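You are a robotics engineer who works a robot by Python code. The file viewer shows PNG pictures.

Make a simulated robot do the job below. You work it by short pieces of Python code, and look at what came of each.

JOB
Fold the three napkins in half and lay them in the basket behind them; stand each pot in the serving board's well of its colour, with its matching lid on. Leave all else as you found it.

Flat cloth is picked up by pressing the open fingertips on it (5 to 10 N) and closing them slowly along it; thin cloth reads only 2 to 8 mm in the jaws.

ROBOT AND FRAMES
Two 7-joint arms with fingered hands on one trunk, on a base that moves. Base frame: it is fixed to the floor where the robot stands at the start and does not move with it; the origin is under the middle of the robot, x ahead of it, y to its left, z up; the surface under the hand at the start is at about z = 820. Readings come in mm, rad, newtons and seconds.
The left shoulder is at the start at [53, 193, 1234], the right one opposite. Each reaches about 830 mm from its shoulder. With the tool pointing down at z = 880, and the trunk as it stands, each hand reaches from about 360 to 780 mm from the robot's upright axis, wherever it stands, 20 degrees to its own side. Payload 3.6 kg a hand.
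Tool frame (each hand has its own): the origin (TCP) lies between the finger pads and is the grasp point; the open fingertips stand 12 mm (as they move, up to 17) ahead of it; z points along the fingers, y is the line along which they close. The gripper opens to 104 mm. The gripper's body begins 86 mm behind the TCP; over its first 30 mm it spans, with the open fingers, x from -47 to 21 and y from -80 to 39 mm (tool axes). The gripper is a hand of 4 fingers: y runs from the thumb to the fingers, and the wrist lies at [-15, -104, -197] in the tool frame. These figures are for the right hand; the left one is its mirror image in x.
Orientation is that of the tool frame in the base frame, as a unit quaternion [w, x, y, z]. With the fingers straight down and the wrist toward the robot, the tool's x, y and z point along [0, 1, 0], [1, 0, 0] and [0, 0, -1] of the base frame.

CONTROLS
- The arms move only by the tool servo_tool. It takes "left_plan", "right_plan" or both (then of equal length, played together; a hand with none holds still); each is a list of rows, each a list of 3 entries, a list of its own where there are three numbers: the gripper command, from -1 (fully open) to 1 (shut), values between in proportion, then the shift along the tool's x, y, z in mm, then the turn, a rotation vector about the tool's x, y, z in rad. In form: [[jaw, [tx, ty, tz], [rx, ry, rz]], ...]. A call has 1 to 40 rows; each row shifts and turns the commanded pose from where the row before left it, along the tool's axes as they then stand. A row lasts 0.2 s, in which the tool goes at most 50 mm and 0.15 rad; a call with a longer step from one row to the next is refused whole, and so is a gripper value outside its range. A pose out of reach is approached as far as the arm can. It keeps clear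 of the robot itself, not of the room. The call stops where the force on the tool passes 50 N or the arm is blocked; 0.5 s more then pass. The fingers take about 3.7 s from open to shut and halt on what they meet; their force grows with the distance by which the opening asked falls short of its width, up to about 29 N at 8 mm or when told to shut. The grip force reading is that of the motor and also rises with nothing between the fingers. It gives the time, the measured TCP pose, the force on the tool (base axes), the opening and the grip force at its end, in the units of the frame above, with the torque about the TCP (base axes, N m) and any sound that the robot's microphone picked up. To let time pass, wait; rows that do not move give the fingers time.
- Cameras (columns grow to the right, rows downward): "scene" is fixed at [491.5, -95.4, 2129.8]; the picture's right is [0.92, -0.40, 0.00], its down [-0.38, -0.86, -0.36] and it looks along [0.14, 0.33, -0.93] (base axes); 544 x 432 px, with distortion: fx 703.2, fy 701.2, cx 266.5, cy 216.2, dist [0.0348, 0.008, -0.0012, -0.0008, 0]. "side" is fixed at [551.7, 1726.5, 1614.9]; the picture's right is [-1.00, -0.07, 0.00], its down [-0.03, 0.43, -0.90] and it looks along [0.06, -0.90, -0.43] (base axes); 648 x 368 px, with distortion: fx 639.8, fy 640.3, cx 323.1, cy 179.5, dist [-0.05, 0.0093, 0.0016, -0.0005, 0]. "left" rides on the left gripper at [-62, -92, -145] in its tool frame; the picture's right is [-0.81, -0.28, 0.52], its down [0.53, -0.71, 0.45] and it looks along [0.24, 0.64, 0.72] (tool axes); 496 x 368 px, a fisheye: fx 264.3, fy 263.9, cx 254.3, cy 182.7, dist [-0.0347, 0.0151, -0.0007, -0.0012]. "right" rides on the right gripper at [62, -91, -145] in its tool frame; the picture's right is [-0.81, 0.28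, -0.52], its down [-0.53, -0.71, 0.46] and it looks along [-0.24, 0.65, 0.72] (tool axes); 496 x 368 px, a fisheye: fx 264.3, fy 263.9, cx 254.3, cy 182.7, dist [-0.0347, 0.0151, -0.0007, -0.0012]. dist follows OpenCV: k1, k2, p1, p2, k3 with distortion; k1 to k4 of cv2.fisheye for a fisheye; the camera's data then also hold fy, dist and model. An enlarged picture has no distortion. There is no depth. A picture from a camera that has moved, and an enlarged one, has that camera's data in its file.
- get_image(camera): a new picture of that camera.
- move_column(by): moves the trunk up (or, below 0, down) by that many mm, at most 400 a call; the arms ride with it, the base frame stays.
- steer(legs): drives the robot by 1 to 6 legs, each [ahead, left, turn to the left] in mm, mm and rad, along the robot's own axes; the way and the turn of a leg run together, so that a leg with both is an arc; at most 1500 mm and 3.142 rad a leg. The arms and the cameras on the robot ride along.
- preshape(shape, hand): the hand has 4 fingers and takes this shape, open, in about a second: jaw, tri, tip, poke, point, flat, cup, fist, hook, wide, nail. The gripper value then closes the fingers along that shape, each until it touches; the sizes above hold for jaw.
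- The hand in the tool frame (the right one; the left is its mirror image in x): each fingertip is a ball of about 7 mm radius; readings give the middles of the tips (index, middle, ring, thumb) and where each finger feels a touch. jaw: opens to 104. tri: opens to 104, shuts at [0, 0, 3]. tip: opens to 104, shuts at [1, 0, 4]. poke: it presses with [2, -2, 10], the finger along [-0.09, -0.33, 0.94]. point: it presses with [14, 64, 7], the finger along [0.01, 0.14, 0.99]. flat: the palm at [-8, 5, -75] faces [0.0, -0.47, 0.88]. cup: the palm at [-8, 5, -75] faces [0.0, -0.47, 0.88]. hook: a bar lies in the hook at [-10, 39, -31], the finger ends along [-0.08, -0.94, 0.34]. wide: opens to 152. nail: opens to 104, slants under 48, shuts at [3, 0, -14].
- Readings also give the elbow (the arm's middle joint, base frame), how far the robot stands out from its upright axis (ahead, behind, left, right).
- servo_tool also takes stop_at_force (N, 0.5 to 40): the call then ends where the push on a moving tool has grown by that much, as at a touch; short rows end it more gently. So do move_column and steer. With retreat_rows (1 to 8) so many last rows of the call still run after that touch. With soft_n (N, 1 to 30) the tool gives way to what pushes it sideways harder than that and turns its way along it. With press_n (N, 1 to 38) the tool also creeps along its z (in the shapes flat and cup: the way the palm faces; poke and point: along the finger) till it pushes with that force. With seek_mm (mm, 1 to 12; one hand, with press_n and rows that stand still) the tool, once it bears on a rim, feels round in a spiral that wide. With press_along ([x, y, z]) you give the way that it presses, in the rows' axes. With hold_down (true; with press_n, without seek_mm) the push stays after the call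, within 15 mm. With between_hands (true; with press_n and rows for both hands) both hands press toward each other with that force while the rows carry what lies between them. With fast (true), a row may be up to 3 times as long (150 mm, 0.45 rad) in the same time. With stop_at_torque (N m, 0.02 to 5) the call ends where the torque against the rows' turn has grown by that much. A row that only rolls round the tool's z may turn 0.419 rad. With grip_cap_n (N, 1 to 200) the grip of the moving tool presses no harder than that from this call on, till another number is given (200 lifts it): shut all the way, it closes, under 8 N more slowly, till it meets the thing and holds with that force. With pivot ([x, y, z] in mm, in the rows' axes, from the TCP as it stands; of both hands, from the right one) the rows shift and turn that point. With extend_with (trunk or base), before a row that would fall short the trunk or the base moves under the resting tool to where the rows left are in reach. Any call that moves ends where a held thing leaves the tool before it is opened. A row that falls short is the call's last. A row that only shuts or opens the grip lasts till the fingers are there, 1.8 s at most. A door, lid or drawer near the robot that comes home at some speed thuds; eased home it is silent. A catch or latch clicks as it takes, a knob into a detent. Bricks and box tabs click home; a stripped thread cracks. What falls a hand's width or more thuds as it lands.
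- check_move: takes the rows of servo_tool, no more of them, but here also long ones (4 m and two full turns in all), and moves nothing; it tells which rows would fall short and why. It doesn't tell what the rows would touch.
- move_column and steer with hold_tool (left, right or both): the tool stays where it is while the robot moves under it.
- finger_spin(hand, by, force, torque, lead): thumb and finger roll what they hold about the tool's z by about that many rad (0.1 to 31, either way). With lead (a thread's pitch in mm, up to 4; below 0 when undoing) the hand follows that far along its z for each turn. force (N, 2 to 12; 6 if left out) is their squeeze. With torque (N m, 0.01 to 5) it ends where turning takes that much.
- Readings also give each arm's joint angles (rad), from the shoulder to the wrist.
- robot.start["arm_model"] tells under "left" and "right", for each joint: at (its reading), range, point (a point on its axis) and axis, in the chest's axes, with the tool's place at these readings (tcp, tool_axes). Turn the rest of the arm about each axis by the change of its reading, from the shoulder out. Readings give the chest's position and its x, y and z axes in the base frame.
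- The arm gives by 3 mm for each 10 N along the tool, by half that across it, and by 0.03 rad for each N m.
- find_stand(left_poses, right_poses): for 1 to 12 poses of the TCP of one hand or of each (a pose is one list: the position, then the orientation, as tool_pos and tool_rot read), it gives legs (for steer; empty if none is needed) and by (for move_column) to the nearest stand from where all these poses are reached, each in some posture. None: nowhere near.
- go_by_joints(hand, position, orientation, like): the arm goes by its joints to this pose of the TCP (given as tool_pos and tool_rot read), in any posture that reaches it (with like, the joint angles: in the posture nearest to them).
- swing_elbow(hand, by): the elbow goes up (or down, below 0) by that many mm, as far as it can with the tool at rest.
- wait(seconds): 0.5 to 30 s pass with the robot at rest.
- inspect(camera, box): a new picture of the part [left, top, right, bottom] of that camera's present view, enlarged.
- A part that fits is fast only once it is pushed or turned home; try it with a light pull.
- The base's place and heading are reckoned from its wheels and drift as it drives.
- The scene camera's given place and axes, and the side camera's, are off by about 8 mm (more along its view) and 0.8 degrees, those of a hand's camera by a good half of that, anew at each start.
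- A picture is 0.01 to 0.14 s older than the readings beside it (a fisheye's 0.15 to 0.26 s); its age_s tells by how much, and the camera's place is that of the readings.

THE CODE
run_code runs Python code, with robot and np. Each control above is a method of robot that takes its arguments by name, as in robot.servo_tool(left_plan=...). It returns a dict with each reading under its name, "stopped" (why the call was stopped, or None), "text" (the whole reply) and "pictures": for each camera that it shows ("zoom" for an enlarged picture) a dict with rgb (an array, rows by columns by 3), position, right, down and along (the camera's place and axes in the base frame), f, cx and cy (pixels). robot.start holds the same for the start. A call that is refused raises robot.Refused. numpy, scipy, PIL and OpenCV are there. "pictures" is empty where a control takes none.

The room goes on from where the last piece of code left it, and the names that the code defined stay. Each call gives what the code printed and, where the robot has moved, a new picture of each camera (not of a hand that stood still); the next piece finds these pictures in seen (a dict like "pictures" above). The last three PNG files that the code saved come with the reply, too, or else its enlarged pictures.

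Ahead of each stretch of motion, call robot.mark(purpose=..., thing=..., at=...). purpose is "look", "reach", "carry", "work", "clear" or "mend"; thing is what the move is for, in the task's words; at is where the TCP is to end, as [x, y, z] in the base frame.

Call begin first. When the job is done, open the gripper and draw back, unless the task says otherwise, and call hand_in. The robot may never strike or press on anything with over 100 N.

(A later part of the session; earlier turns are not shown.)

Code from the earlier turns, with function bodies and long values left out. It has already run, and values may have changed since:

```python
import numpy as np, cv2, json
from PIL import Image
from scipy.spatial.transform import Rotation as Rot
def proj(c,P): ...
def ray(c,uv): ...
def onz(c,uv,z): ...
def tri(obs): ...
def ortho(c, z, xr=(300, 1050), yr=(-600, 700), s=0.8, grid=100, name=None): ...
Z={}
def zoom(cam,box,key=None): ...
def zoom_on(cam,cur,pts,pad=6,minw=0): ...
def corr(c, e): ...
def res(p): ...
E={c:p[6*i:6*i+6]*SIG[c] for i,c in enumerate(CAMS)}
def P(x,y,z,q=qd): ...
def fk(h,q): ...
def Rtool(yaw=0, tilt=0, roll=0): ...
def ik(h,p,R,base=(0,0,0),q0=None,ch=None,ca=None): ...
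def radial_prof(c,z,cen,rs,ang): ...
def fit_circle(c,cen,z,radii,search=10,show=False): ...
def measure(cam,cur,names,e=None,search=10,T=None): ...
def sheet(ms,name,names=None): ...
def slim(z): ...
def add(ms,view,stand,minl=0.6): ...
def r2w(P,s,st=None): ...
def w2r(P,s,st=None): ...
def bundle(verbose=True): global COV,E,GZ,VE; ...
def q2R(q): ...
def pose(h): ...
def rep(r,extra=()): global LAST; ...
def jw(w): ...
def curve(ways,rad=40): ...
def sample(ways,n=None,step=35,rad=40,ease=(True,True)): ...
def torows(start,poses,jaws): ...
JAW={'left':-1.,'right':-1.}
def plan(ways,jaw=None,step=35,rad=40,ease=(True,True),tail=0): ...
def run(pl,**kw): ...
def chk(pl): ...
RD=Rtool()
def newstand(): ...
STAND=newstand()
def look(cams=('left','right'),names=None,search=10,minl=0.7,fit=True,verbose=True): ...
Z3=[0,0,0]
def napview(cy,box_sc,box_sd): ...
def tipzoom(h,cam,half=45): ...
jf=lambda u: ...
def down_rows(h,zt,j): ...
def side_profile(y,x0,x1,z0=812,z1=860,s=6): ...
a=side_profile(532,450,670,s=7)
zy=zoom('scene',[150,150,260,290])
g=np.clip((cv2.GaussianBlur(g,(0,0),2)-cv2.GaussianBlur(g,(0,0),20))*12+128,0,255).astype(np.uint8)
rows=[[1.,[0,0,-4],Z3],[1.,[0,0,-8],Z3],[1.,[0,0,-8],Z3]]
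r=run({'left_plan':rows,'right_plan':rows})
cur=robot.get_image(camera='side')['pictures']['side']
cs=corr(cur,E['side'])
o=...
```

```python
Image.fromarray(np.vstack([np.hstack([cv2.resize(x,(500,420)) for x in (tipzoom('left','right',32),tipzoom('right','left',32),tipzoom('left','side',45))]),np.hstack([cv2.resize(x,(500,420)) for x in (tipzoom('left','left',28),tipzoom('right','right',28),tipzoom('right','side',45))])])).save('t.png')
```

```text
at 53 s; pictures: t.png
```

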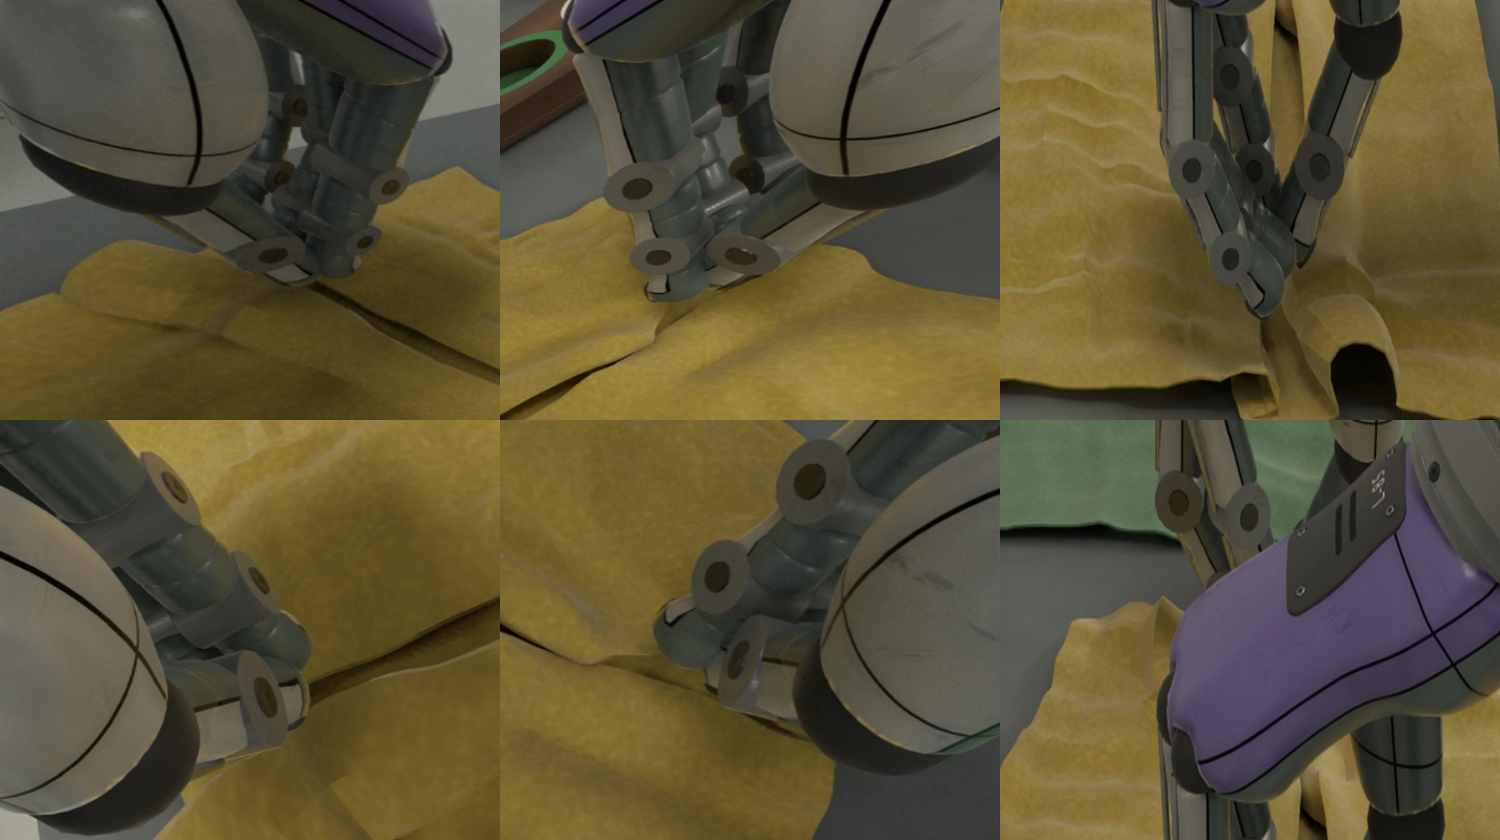

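```python
robot.mark(purpose='mend',thing='yellow napkin',at=[415,408,832])
j=jw(16)
pL,pR=pose('left')[0],pose('right')[0]
L=w2r([483,500,838],STAND); Rr=w2r([495,316,838],STAND)
pl=plan({'left':[(pL+[-10,0,8],RD),(L+[0,0,18],RD),(L,RD)],'right':[(pR+[-10,0,10],RD),(Rr+[0,0,18],RD),(Rr,RD)]},jaw={'left':j,'right':j},step=18,rad=15)
r=run(pl,grip_cap_n=200)
rows=[[j,[0,0,3],Z3]]+[[j,Z3,Z3]]*3
r=run({'left_plan':rows,'right_plan':rows},press_n=5)
pL,pR=pose('left')[0],pose('right')[0]
pl=plan({'left':[(pL+[-67,5,0],RD)],'right':[(pR+[-84,-3,0],RD)]},step=9)
r=run(pl,press_n=5); print(r['left_fingertips'],r['right_fingertips'])
napview(415,[90,125,300,315],[295,205,435,295])
```

```text
t 55.3 stopped: None | base [144.4, 243.6, 0.007]
  left [480.4, 497.0, 838.0] z [-0.006  0.    -1.   ] y [ 1.     0.    -0.006] F [-0.1, -0.2, 0.1] w 18.9 g 0.1
  right [491.9, 313.2, 837.9] z [-0.003  0.    -1.   ] y [ 1.    -0.003 -0.003] F [0.1, 0.2, 0.1] w 17.3 g 0.1
   left joints allow a turn about the tool's z of [4.189, -0.873]
   right joints allow a turn about the tool's z of [0.349, -1.571]
t 56.6 stopped: None | base [144.3, 243.6, 0.007]
  left [480.9, 497.1, 832.3] z [-0.001  0.001 -1.   ] y [ 1.    -0.003 -0.001] F [-0.8, 0.0, 8.9] w 13.8 g 0.2
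  right [492.0, 313.2, 831.9] z [ 0.     0.003 -1.   ] y [ 1.    -0.003 -0.   ] F [-0.7, -0.4, 7.1] w 18.0 g 7.2
   left_mean force [-0.46, 0.05, 5.36]
   left_touch [None, None, None, [-3.2, -19.3, 11.9]]
   right_mean force [-0.24, -0.17, 4.4]
   right_touch [None, None, None, [3.6, -18.7, 12.1]]
   left joints allow a turn about the tool's z of [4.189, -0.873]
   right joints allow a turn about the tool's z of [0.349, -1.571]
t 57.8 stopped: stopped in row 4 (right hand): the held thing left the tool; the commanded pose is now the measured one | base [144.3, 243.6, 0.007]
  left [475.0, 497.5, 832.5] z [ 0.004  0.001 -1.   ] y [ 1.    -0.003  0.004] F [0.0, -0.1, 0.0] w 16.8 g 0.1
  right [485.6, 313.0, 832.6] z [ 0.008  0.003 -1.   ] y [ 1.    -0.007  0.008] F [-0.2, 0.0, -0.1] w 15.5 g 0.1
   left joints allow a turn about the tool's z of [4.712, -0.873]
   right joints allow a turn about the tool's z of [0.349, -1.571]
   stopped in row 4 (right hand) the held thing left the tool; the commanded pose is now the measured one
[[-5.3, 14.3, 4.6], [11.1, 14.6, 4.1], [26.7, 14.9, 0.9], [0.2, -15.9, 4.5]] [[5.9, 14.0, 4.1], [-11.5, 15.8, 4.3], [-27.1, 15.3, -0.2], [0.2, -15.8, 3.2]]
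at 58 s; pictures: scene, right, left, side, n.png, h.png
```

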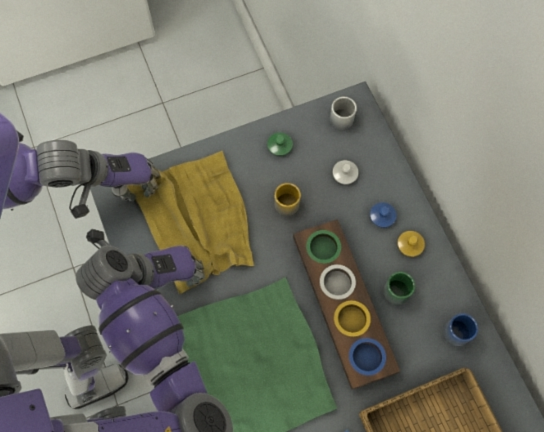

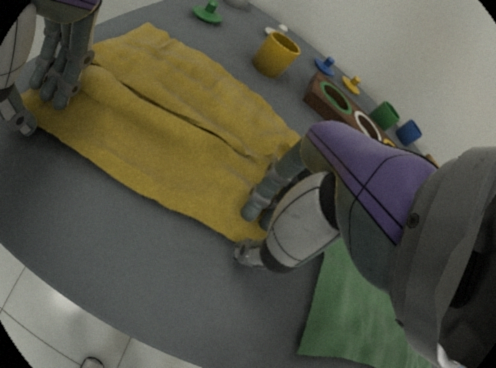

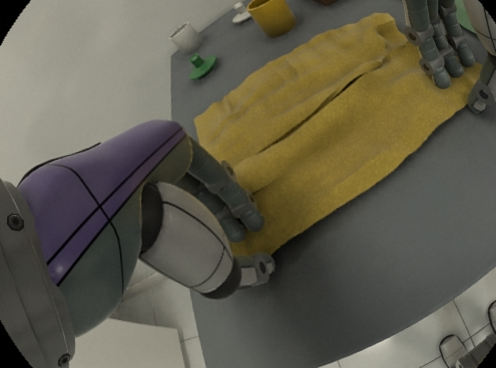

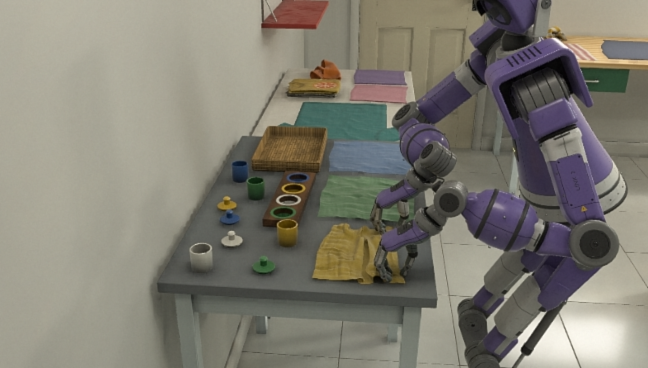

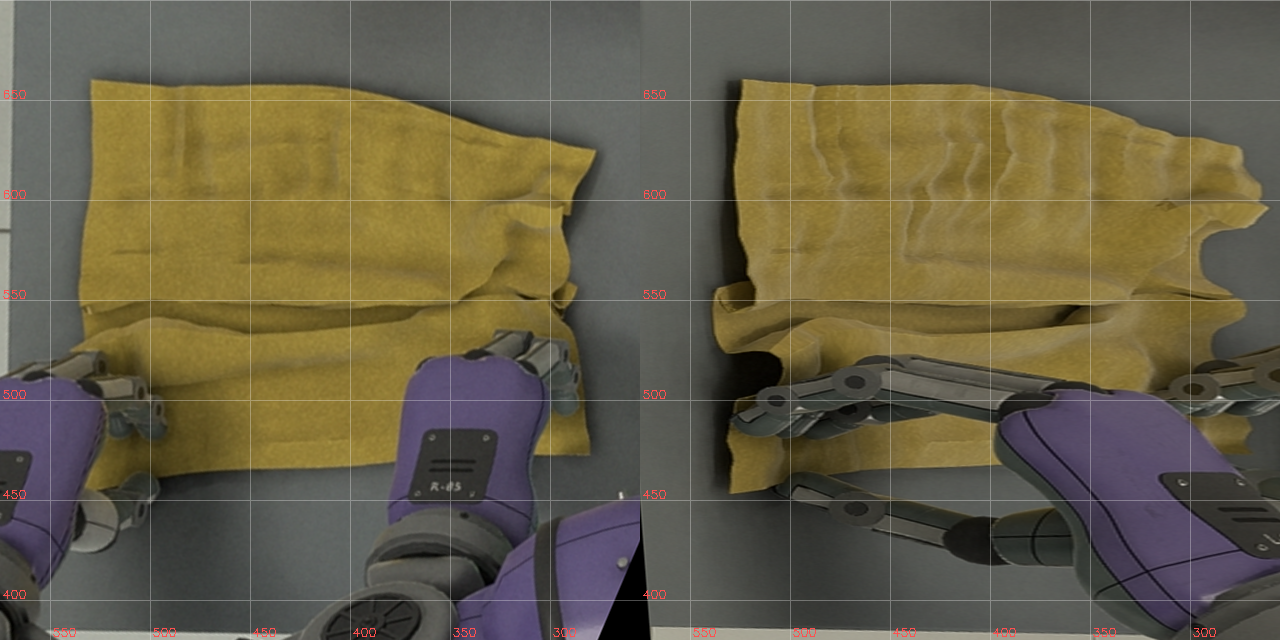

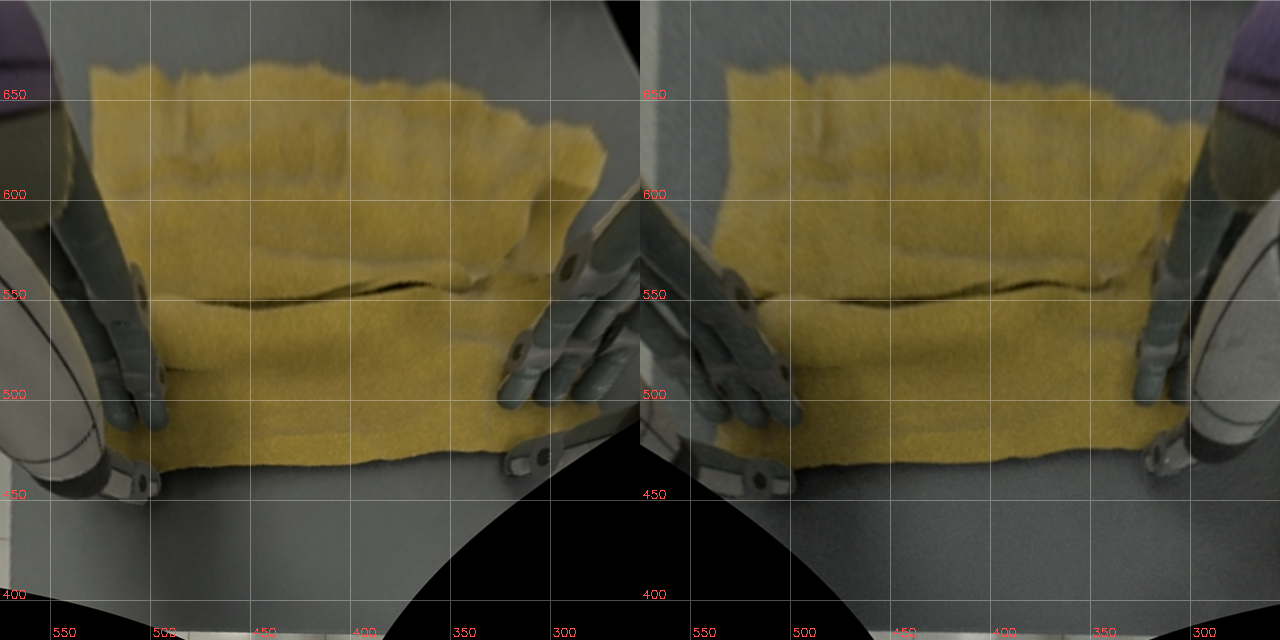

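```python
j=jw(21); JAW.update(left=j,right=j)
pL,pR=pose('left')[0],pose('right')[0]
pl=plan({'left':[(pL+[-62,5,0],RD)],'right':[(pR+[-78,-3,0],RD)]},step=8)
for k in pl: pl[k]=[[j,[0,0,1],Z3],[j,Z3,Z3]]+pl[k]
r=run(pl,press_n=5); print(r['left_fingertips'],r['right_fingertips'])
napview(415,[90,125,300,315],[295,205,435,295])
```

```text
t 61.4 stopped: None | base [144.4, 243.6, 0.007]
  left [414.2, 502.5, 832.3] z [ 0.008  0.003 -1.   ] y [ 1.    -0.003  0.008] F [1.8, -0.4, 3.9] w 21.9 g 0.1
  right [409.8, 310.1, 832.5] z [ 0.007  0.001 -1.   ] y [ 1.    -0.     0.007] F [2.0, 0.6, 5.1] w 21.6 g 0.0
   left_touch [None, None, None, [-2.7, -21.8, 11.7]]
   right_touch [[9.7, 19.7, 12.0], None, None, None]
   left joints allow a turn about the tool's z of [4.887, -0.175]
   right joints allow a turn about the tool's z of [0.0, -1.92]
[[-6.6, 15.3, 3.2], [10.5, 19.0, 3.4], [26.6, 17.4, 1.0], [-0.6, -18.4, 2.5]] [[5.9, 17.9, 3.8], [-11.3, 18.0, 4.2], [-26.9, 18.4, 0.5], [0.0, -18.4, 3.2]]
at 62 s; pictures: scene, right, left, side, n.png, h.png
```

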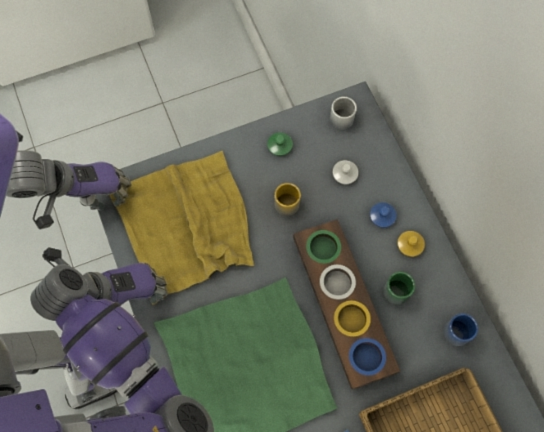

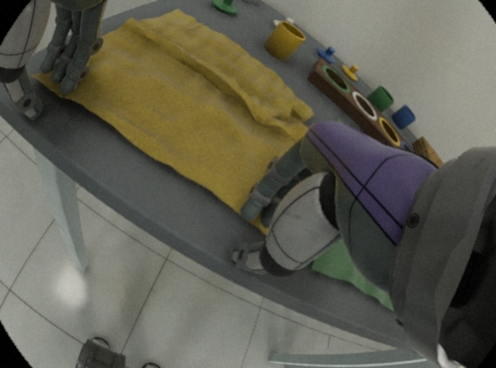

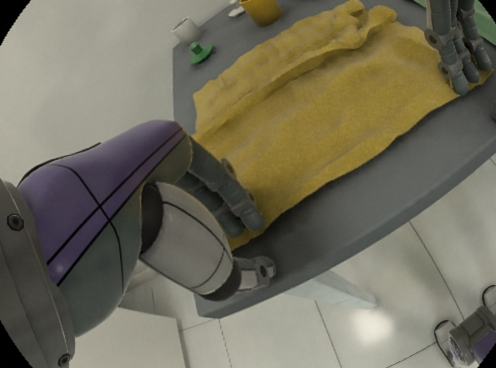

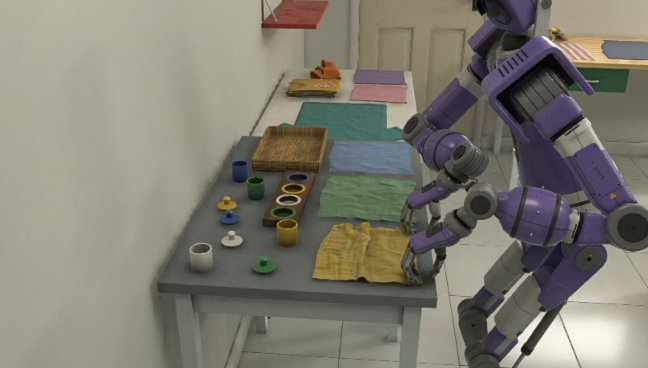

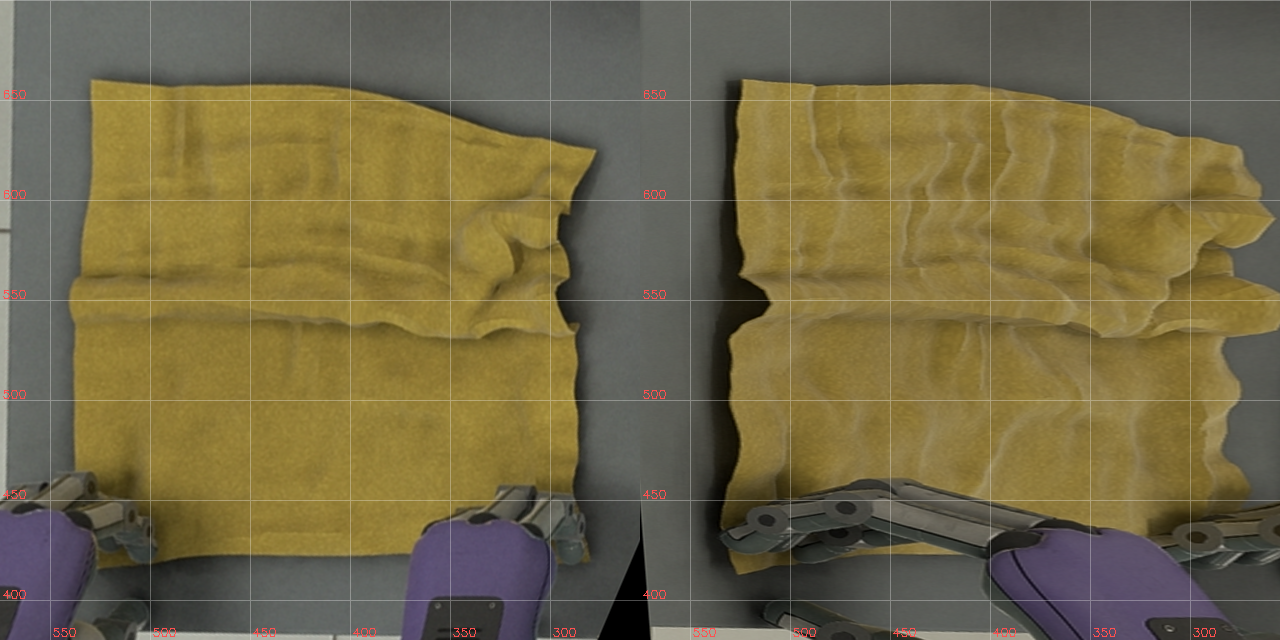

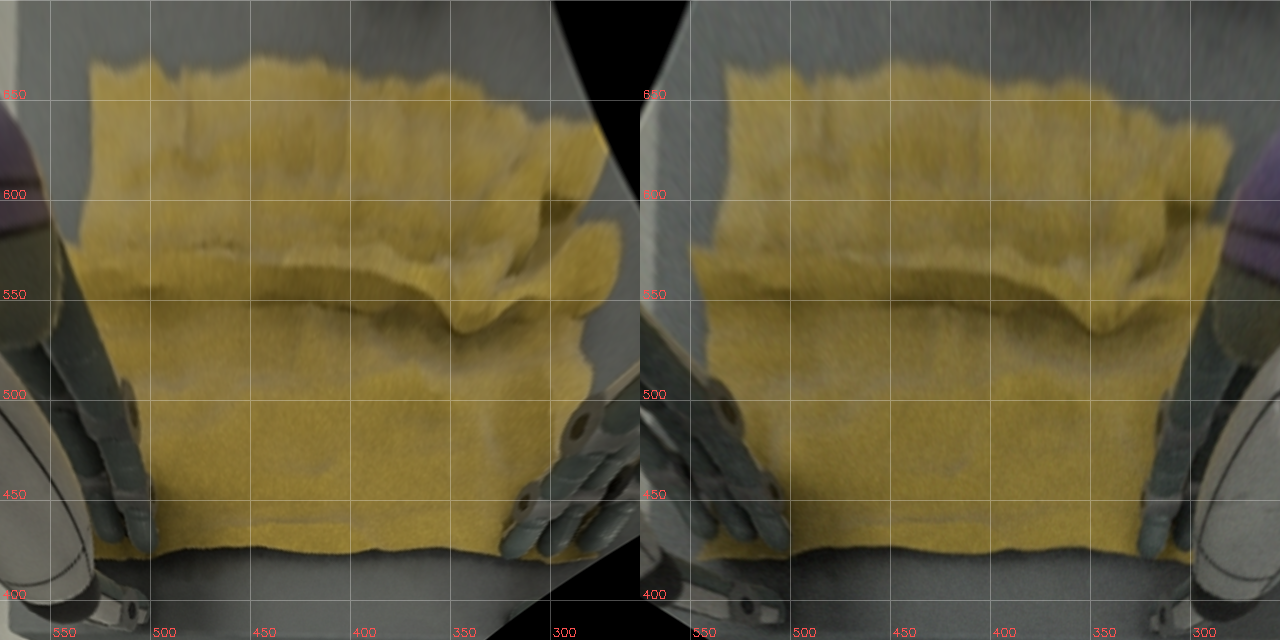

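```python
L=w2r([545,505,850],STAND); Rr=w2r([535,325,868],STAND)
robot.mark(purpose='reach',thing='yellow napkin',at=L.tolist())
pL,pR=pose('left')[0],pose('right')[0]
jf=lambda u: jw(21) if u<0.5 else jw(58)
RP=Rtool(0,1.0)
pl=plan({'left':[(pL+[0,0,36],RP),(L+[0,0,18],RP),(L,RP)],'right':[(pR+[0,0,36],RP),(Rr+[-15,0,2],RP),(Rr,RP)]},jaw={'left':jf,'right':jf},step=22,rad=20)
r=run(pl); print(r['left_fingertips'],r['right_fingertips'])
napview(415,[90,125,300,315],[295,205,435,295])
cur=robot.get_image(camera='side')['pictures']['side']; cs=corr(cur,E['side'])
Image.fromarray(side_profile(537,450,670,z1=875,s=7)).save('a.png')
```

```text
t 62.7 stopped: None | base [144.3, 243.6, 0.007]
  left [413.5, 503.4, 837.1] z [ 0.004  0.001 -1.   ] y [ 1.    -0.003  0.004] F [-0.4, -0.2, 0.1] w 55.4 g 0.1
  right [407.9, 309.5, 850.2] z [ 0.008  0.    -1.   ] y [1.    0.    0.008] F [-0.2, 0.4, -0.3] w 54.7 g 0.0
   left hand out of reach, approached as far as the arm can row 2 (row 2: joint 4 at its end (1 is at the shoulder); short by 15.0 mm and 0.0 rad)
   left joints allow a turn about the tool's z of [5.061, 0.0]
   right joints allow a turn about the tool's z of [0.0, -2.094]
[[-5.9, 35.5, 4.2], [11.1, 35.3, 3.7], [26.8, 36.3, 0.1], [0.4, -37.1, 2.8]] [[4.7, 35.7, 3.5], [-11.4, 36.1, 3.1], [-27.5, 35.6, -0.6], [0.5, -37.3, 2.8]]
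at 63 s; pictures: scene, right, left, side, n.png, h.png, a.png
```

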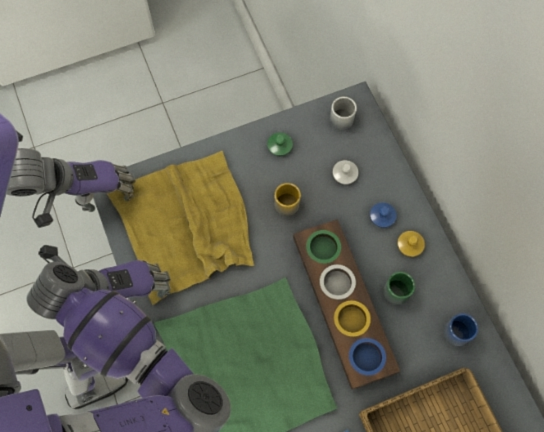

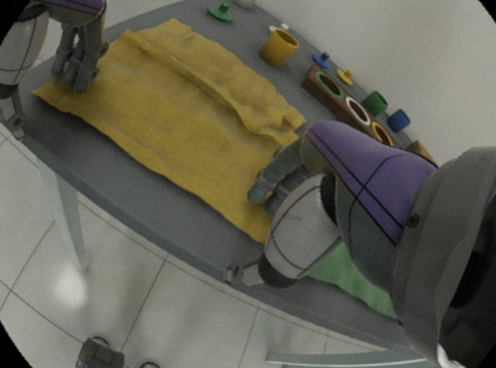

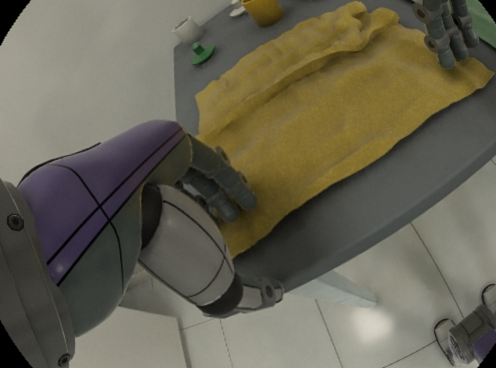

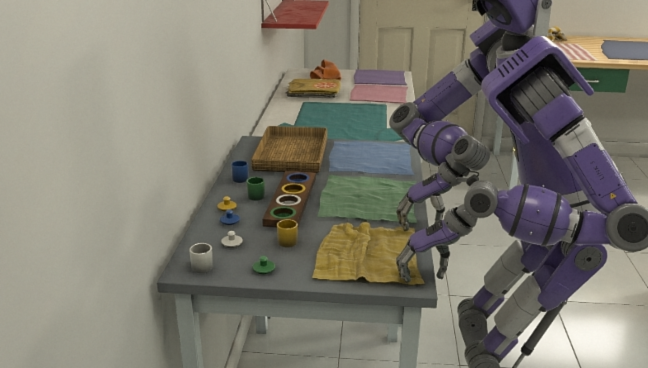

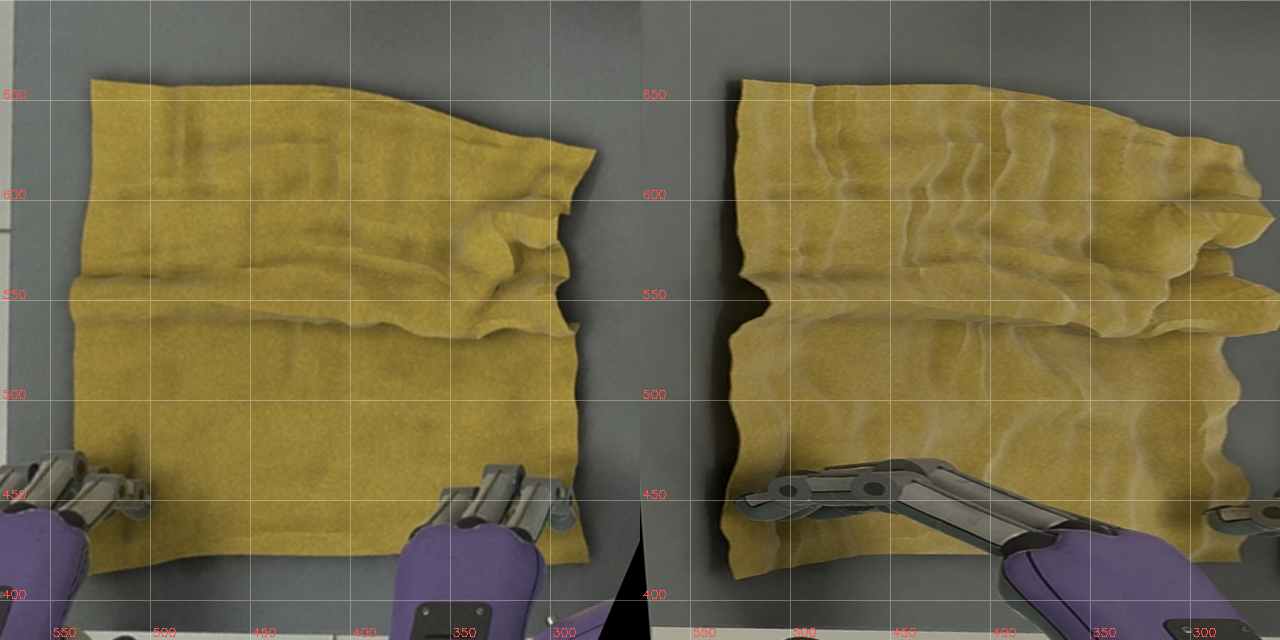

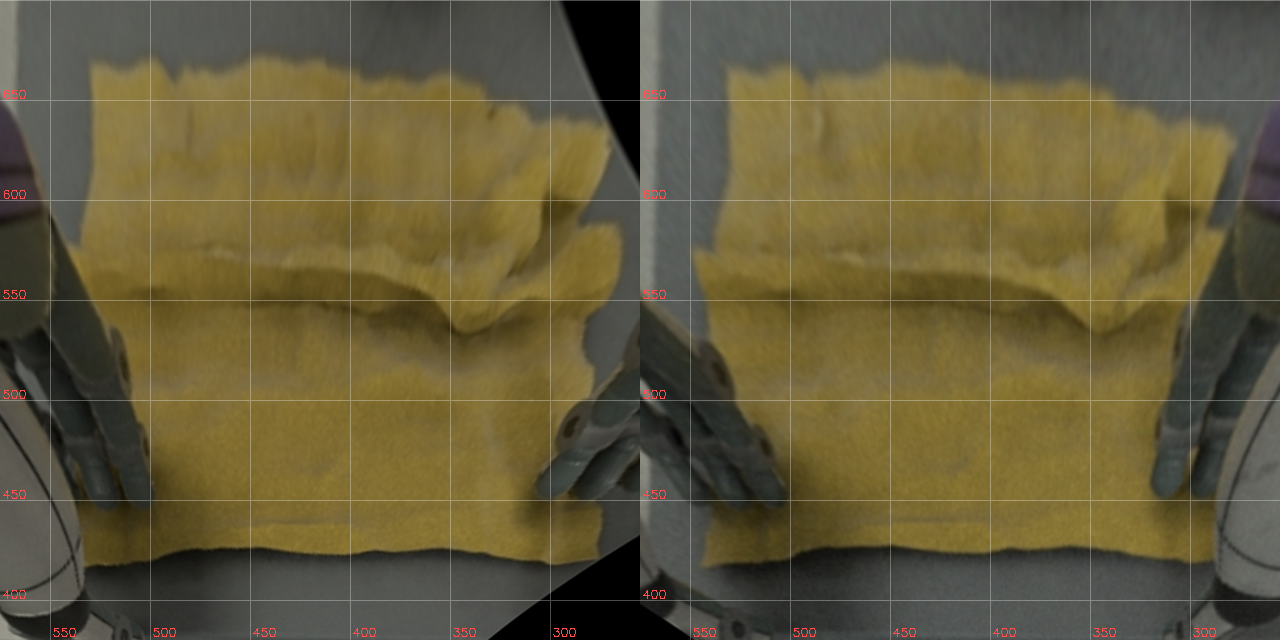

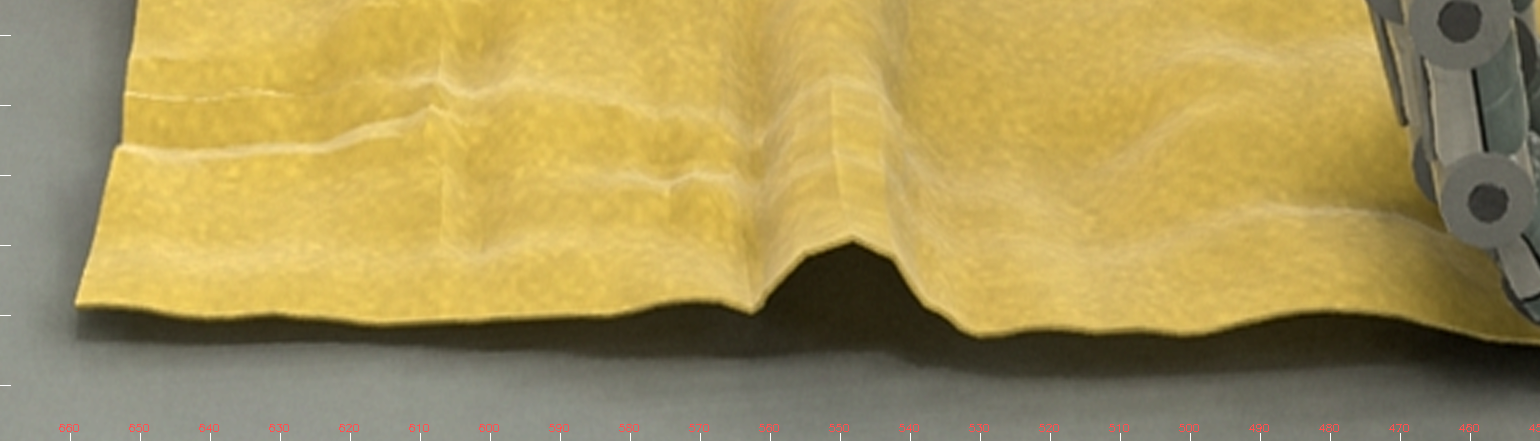

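```python
L=w2r([546,505,850],STAND); Rr=w2r([535,325,868],STAND)
robot.mark(purpose='reach',thing='yellow napkin',at=L.tolist())
pL,pR=pose('left')[0],pose('right')[0]
pl=plan({'left':[(pL+[45,0,22],RP),(L+[-10,0,14],RP),(L,RP)],'right':[(pR+[45,5,18],RP),(Rr+[-15,0,2],RP),(Rr,RP)]},jaw={'left':jw(58),'right':jw(58)},step=22,rad=20)
chk(pl)
r=run(pl); print(r['left_fingertips'],r['right_fingertips'])
def prof(y,x0=470,x1=630,z1=880):
    global cs
    cur=robot.get_image(camera='side')['pictures']['side']; cs=corr(cur,E['side'])
    return side_profile(y,x0,x1,z1=z1,s=6)
Image.fromarray(prof(537)).save('a.png')
```

```text
check: every row is in reach
left fingertips at the last pose, as now bent (base frame): [[580.0, 496.0, 845.0], [580.0, 513.0, 845.0], [580.0, 529.0, 849.0], [507.0, 502.0, 846.0]]
right fingertips at the last pose, as now bent (base frame): [[569.0, 329.0, 865.0], [569.0, 312.0, 864.0], [569.0, 295.0, 868.0], [496.0, 323.0, 864.0]]
t 64.9 stopped: None | base [144.3, 243.6, 0.007]
  left [544.1, 502.1, 848.9] z [ 0.008 -0.003 -1.   ] y [1.    0.007 0.008] F [-0.1, -0.4, 0.3] w 58.0 g 0.0
  right [533.6, 322.6, 867.2] z [ 0.014  0.    -1.   ] y [1.    0.    0.014] F [-0.2, 0.3, -0.1] w 56.4 g 0.0
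   left joints allow a turn about the tool's z of [4.014, -0.698]
   right joints allow a turn about the tool's z of [1.396, -1.396]
[[-5.9, 35.5, 4.2], [11.1, 35.3, 3.7], [26.7, 37.1, 0.2], [0.4, -37.1, 2.8]] [[4.7, 35.7, 3.5], [-11.4, 36.1, 3.1], [-27.5, 35.6, -0.6], [0.5, -37.3, 2.8]]
at 65 s; pictures: scene, right, left, side, a.png
```

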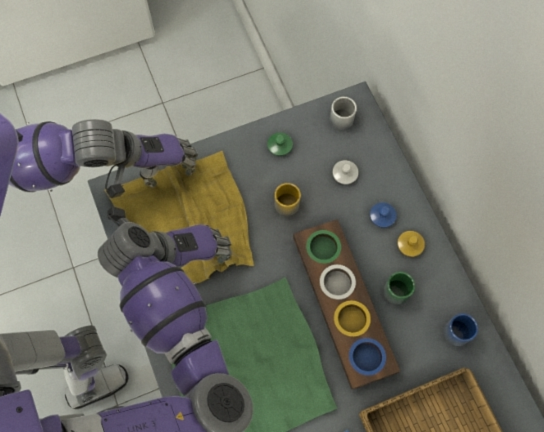

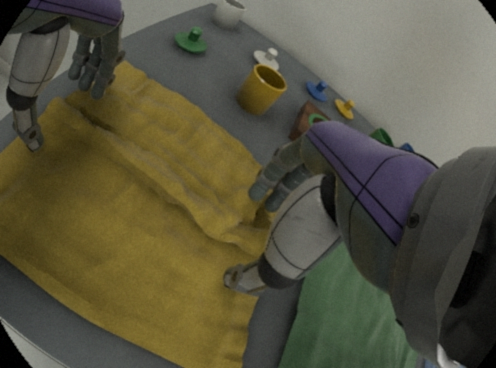

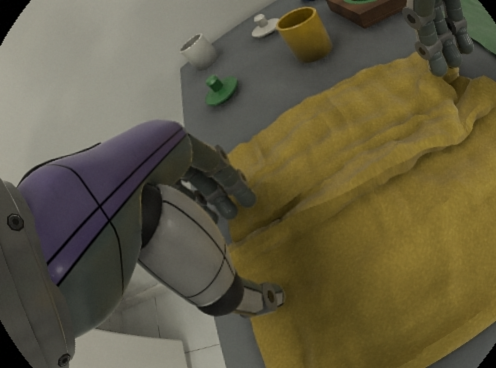

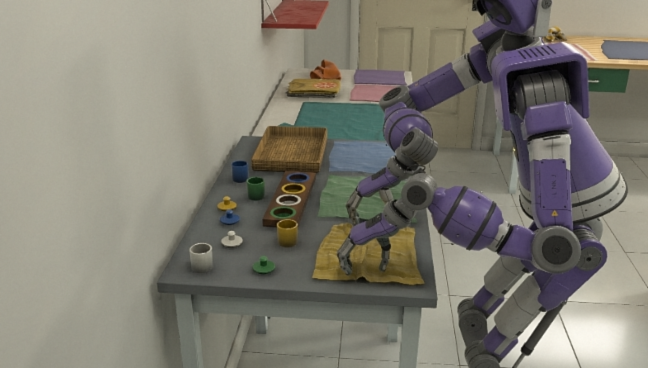

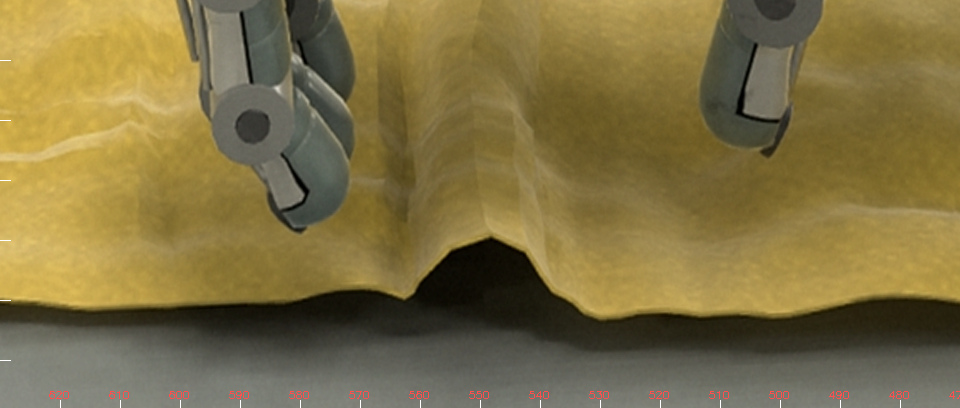

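```python
robot.mark(purpose='work',thing='yellow napkin',at=[544,502,832])
r=run({'left_plan':down_rows('left',834,jw(58))},press_n=5); print(r['left_fingertips'],r['left_moment'])
a=prof(537)
r=run({'left_plan':[[jw(30),Z3,Z3]]*2},press_n=5,grip_cap_n=6); print(r['left_fingertips'],r['left_moment'])
b=prof(537)
Image.fromarray(np.vstack([a,b])).save('a.png')
Image.fromarray(np.hstack([cv2.resize(x,(600,500)) for x in (tipzoom('left','right',36),tipzoom('left','left',30))])).save('t.png')
```

```text
t 66.5 stopped: None | base [144.3, 243.6, 0.007]
  left [544.1, 502.1, 831.8] z [ 0.008 -0.003 -1.   ] y [1.    0.007 0.008] F [-0.9, 0.8, 5.5] w 58.1 g 0.1
  right [532.6, 322.4, 867.4] z [ 0.014  0.    -1.   ] y [1.    0.    0.014] F [-0.3, 0.2, -0.1] w 56.4 g 0.1
   left_mean force [-0.5, 0.14, 6.58]
   left_touch [None, None, None, [-3.3, -41.7, 11.7]]
   right_mean force [-0.28, 0.22, -0.06]
   left joints allow a turn about the tool's z of [4.014, -0.873]
[[-5.9, 35.5, 4.2], [11.1, 35.3, 3.7], [26.7, 37.1, 0.2], [0.4, -38.1, 3.0]] [0.1, 0.09, 0.06]
t 68.0 stopped: None | base [144.4, 243.6, 0.007]
  left [543.7, 501.4, 831.7] z [ 0.013 -0.001 -1.   ] y [1.    0.007 0.013] F [0.1, -0.3, 3.3] w 26.0 g 3.0
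  right [532.8, 322.3, 867.5] z [ 0.014  0.    -1.   ] y [1.    0.    0.014] F [-0.3, 0.2, 0.0] w 56.4 g 0.0
   left_mean force [-0.01, -0.3, 2.57]
   left_touch [None, None, None, [-4.3, -23.1, 12.1]]
   right_mean force [-0.27, 0.22, -0.05]
   left joints allow a turn about the tool's z of [4.014, -0.873]
[[-6.4, 15.2, 2.0], [11.6, 19.4, 4.2], [26.7, 14.6, -0.2], [1.0, -19.0, 2.1]] [0.05, 0.02, 0.0]
at 68 s; pictures: scene, left, side, a.png, t.png
```

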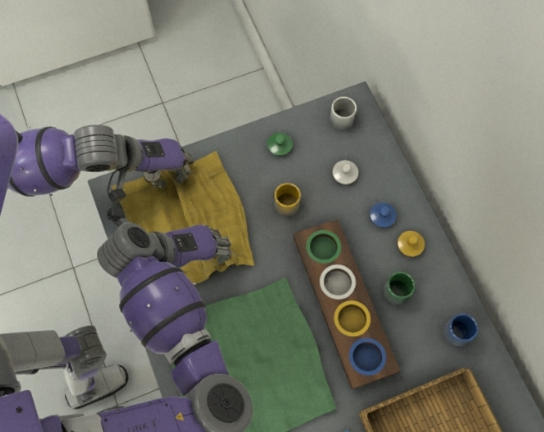

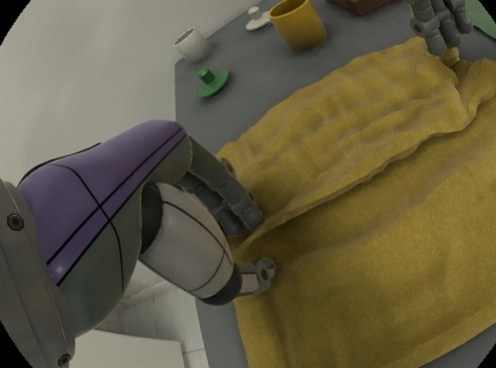

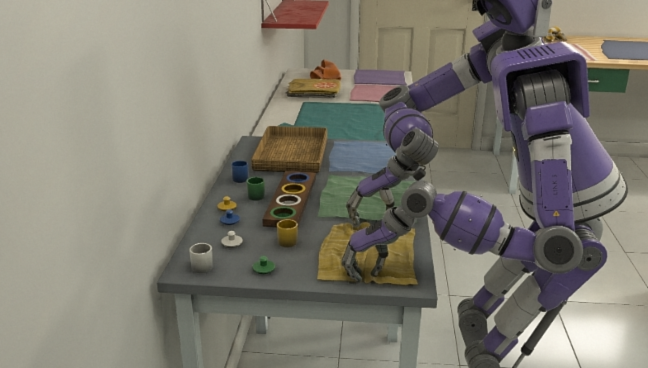

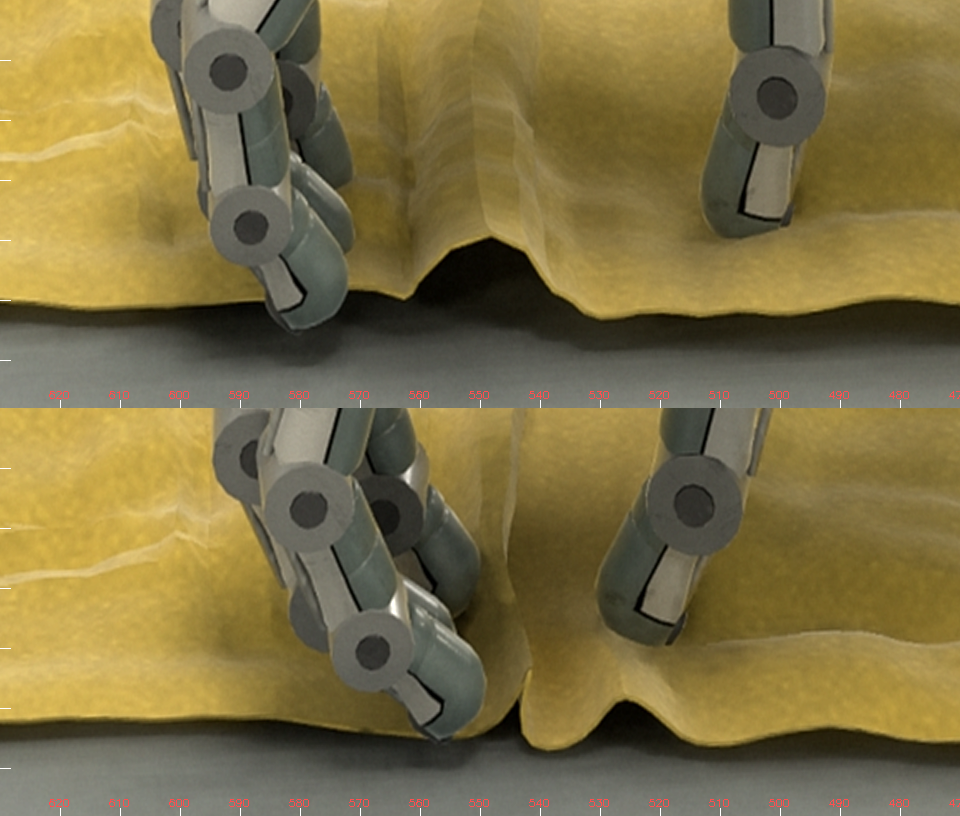

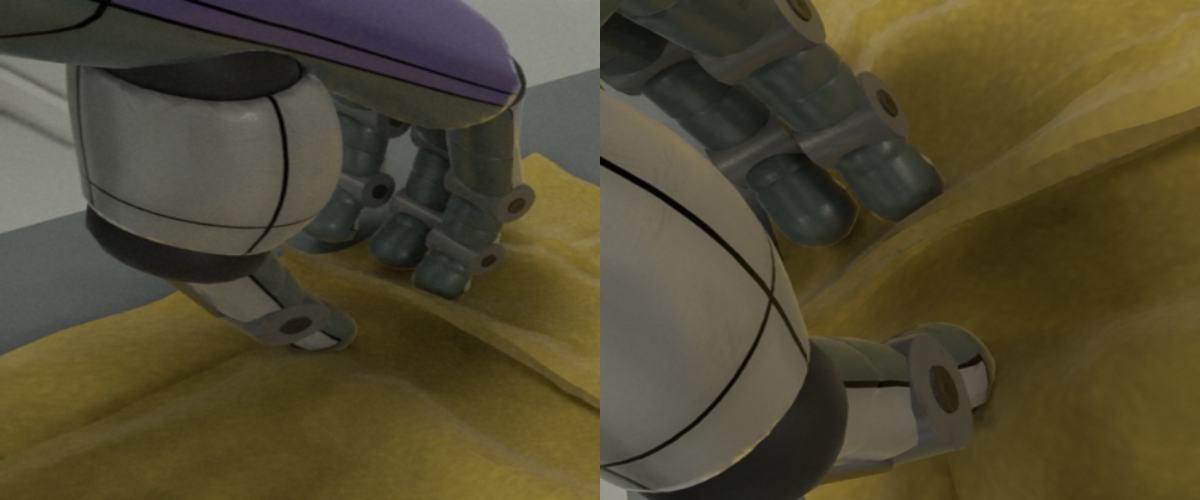

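```python
r=run({'left_plan':[[1.,Z3,Z3]]*3},press_n=4,grip_cap_n=6); print(r['left_fingertips'],r['left_moment'])
Image.fromarray(prof(537)).save('a.png')
Image.fromarray(np.hstack([cv2.resize(x,(600,500)) for x in (tipzoom('left','right',30),tipzoom('left','left',22))])).save('t.png')
```

```text
t 69.2 stopped: None | base [144.3, 243.6, 0.007]
  left [542.8, 501.2, 831.5] z [ 0.01  -0.004 -1.   ] y [1.    0.007 0.01 ] F [-2.7, -0.3, 6.5] w 15.6 g 5.5
  right [532.3, 322.3, 867.4] z [ 0.014  0.    -1.   ] y [1.    0.    0.014] F [-0.1, 0.2, 0.0] w 56.4 g 0.1
   left_mean force [-0.39, -0.3, 4.75]
   right_mean force [-0.28, 0.21, -0.07]
   left joints allow a turn about the tool's z of [4.014, -0.873]
[[-6.3, 7.8, 3.2], [11.1, 10.5, 3.1], [27.2, 8.0, 0.6], [-0.3, -14.7, 2.1]] [0.03, 0.13, 0.02]
at 69 s; pictures: scene, left, side, a.png, t.png
```

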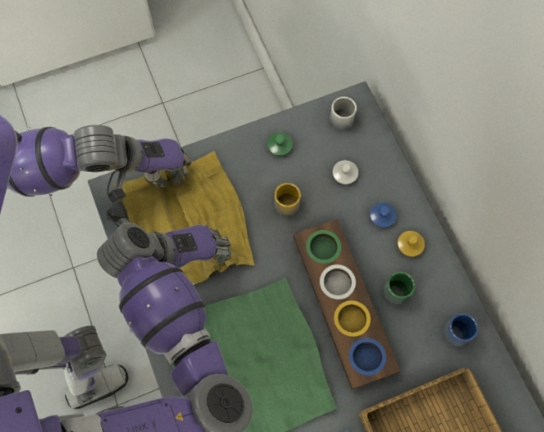

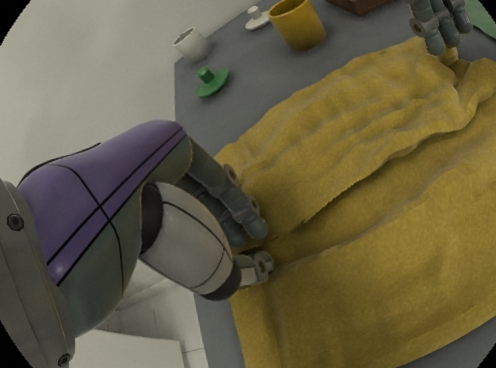

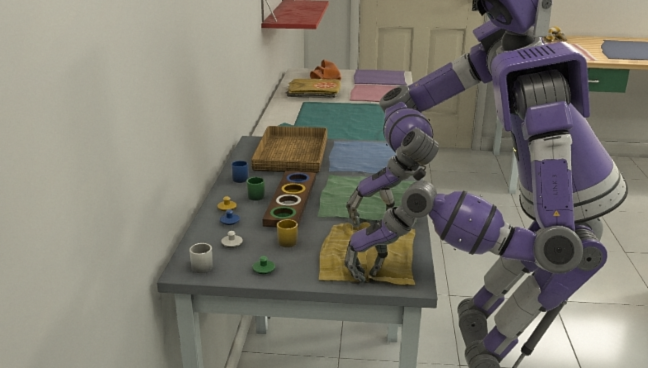

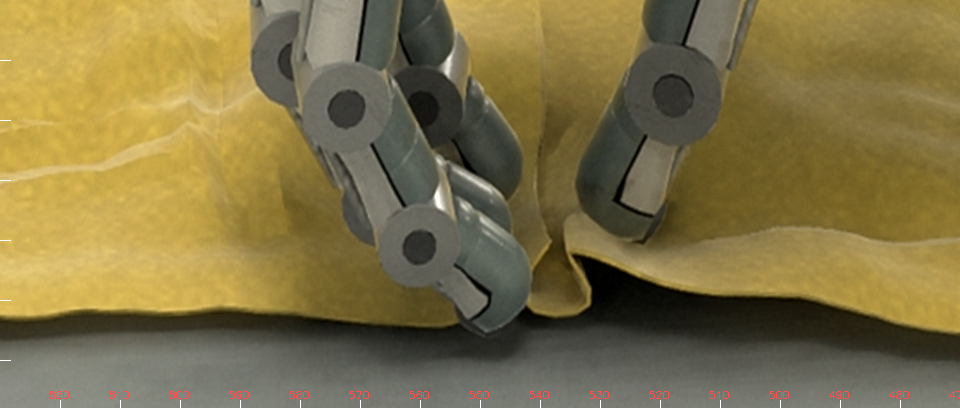

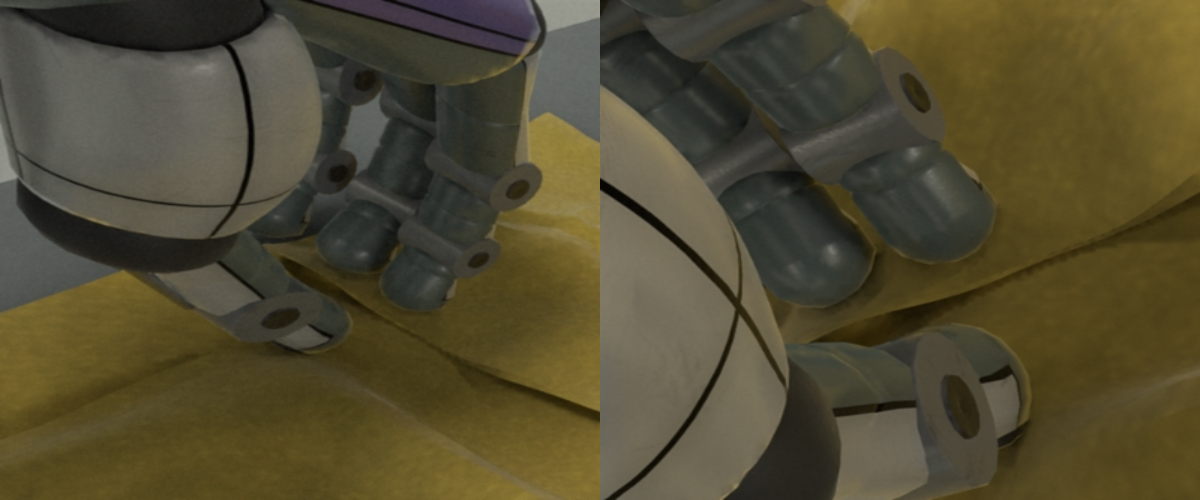

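```python
def R2q(R):
    x,y,z,w=Rot.from_matrix(R).as_quat(); return [float(w),float(x),float(y),float(z)]
def PP(p,R): return [float(v) for v in p]+R2q(R)
for t in (35,45):
    R=Rtool(0,t); yv=R[:,1]
    ps=[np.array([450,0,828.])-55*yv,np.array([392,0,828.])-55*yv,np.array([378,0,826.]),np.array([430,0,1000.])]
    for ys in ((510,308),(222,15)):
        print(t,ys,robot.find_stand(left_poses=[PP(p+[0,ys[0],0],R) for p in ps],right_poses=[PP(p+[0,ys[1],0],R) for p in ps])['text'].replace('\n',' '))
# table's front edge, from the scene camera and the side camera
zt=zoom('scene',[70,160,210,432]); zt2=zoom('side',[380,130,460,320])
a=ortho(corr(zt,E['scene']),820,(340,460),(20,600),s=2.5,grid=20); b=ortho(corr(zt2,E['side']),820,(340,460),(20,600),s=2.5,grid=20); c=ortho(corr(zt2,E['side']),820,(340,460),(-400,180),s=2.5,grid=20)
Image.fromarray(np.vstack([a,b,c])).save('a.png')
Image.fromarray(zoom('side',[380,260,470,368])['rgb']).save('b.png')
```

```text
35 (510, 308) legs: [[-150.0, 0.0, 0.0]] by: 0.0
35 (222, 15) legs: [[-225.0, -225.0, 0.0]] by: 0.0
45 (510, 308) legs: [[-150.0, 0.0, 0.0]] by: 0.0
45 (222, 15) legs: [[-225.0, -225.0, 0.0]] by: 0.0
at 69 s; pictures: scene, side, a.png, b.png
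```

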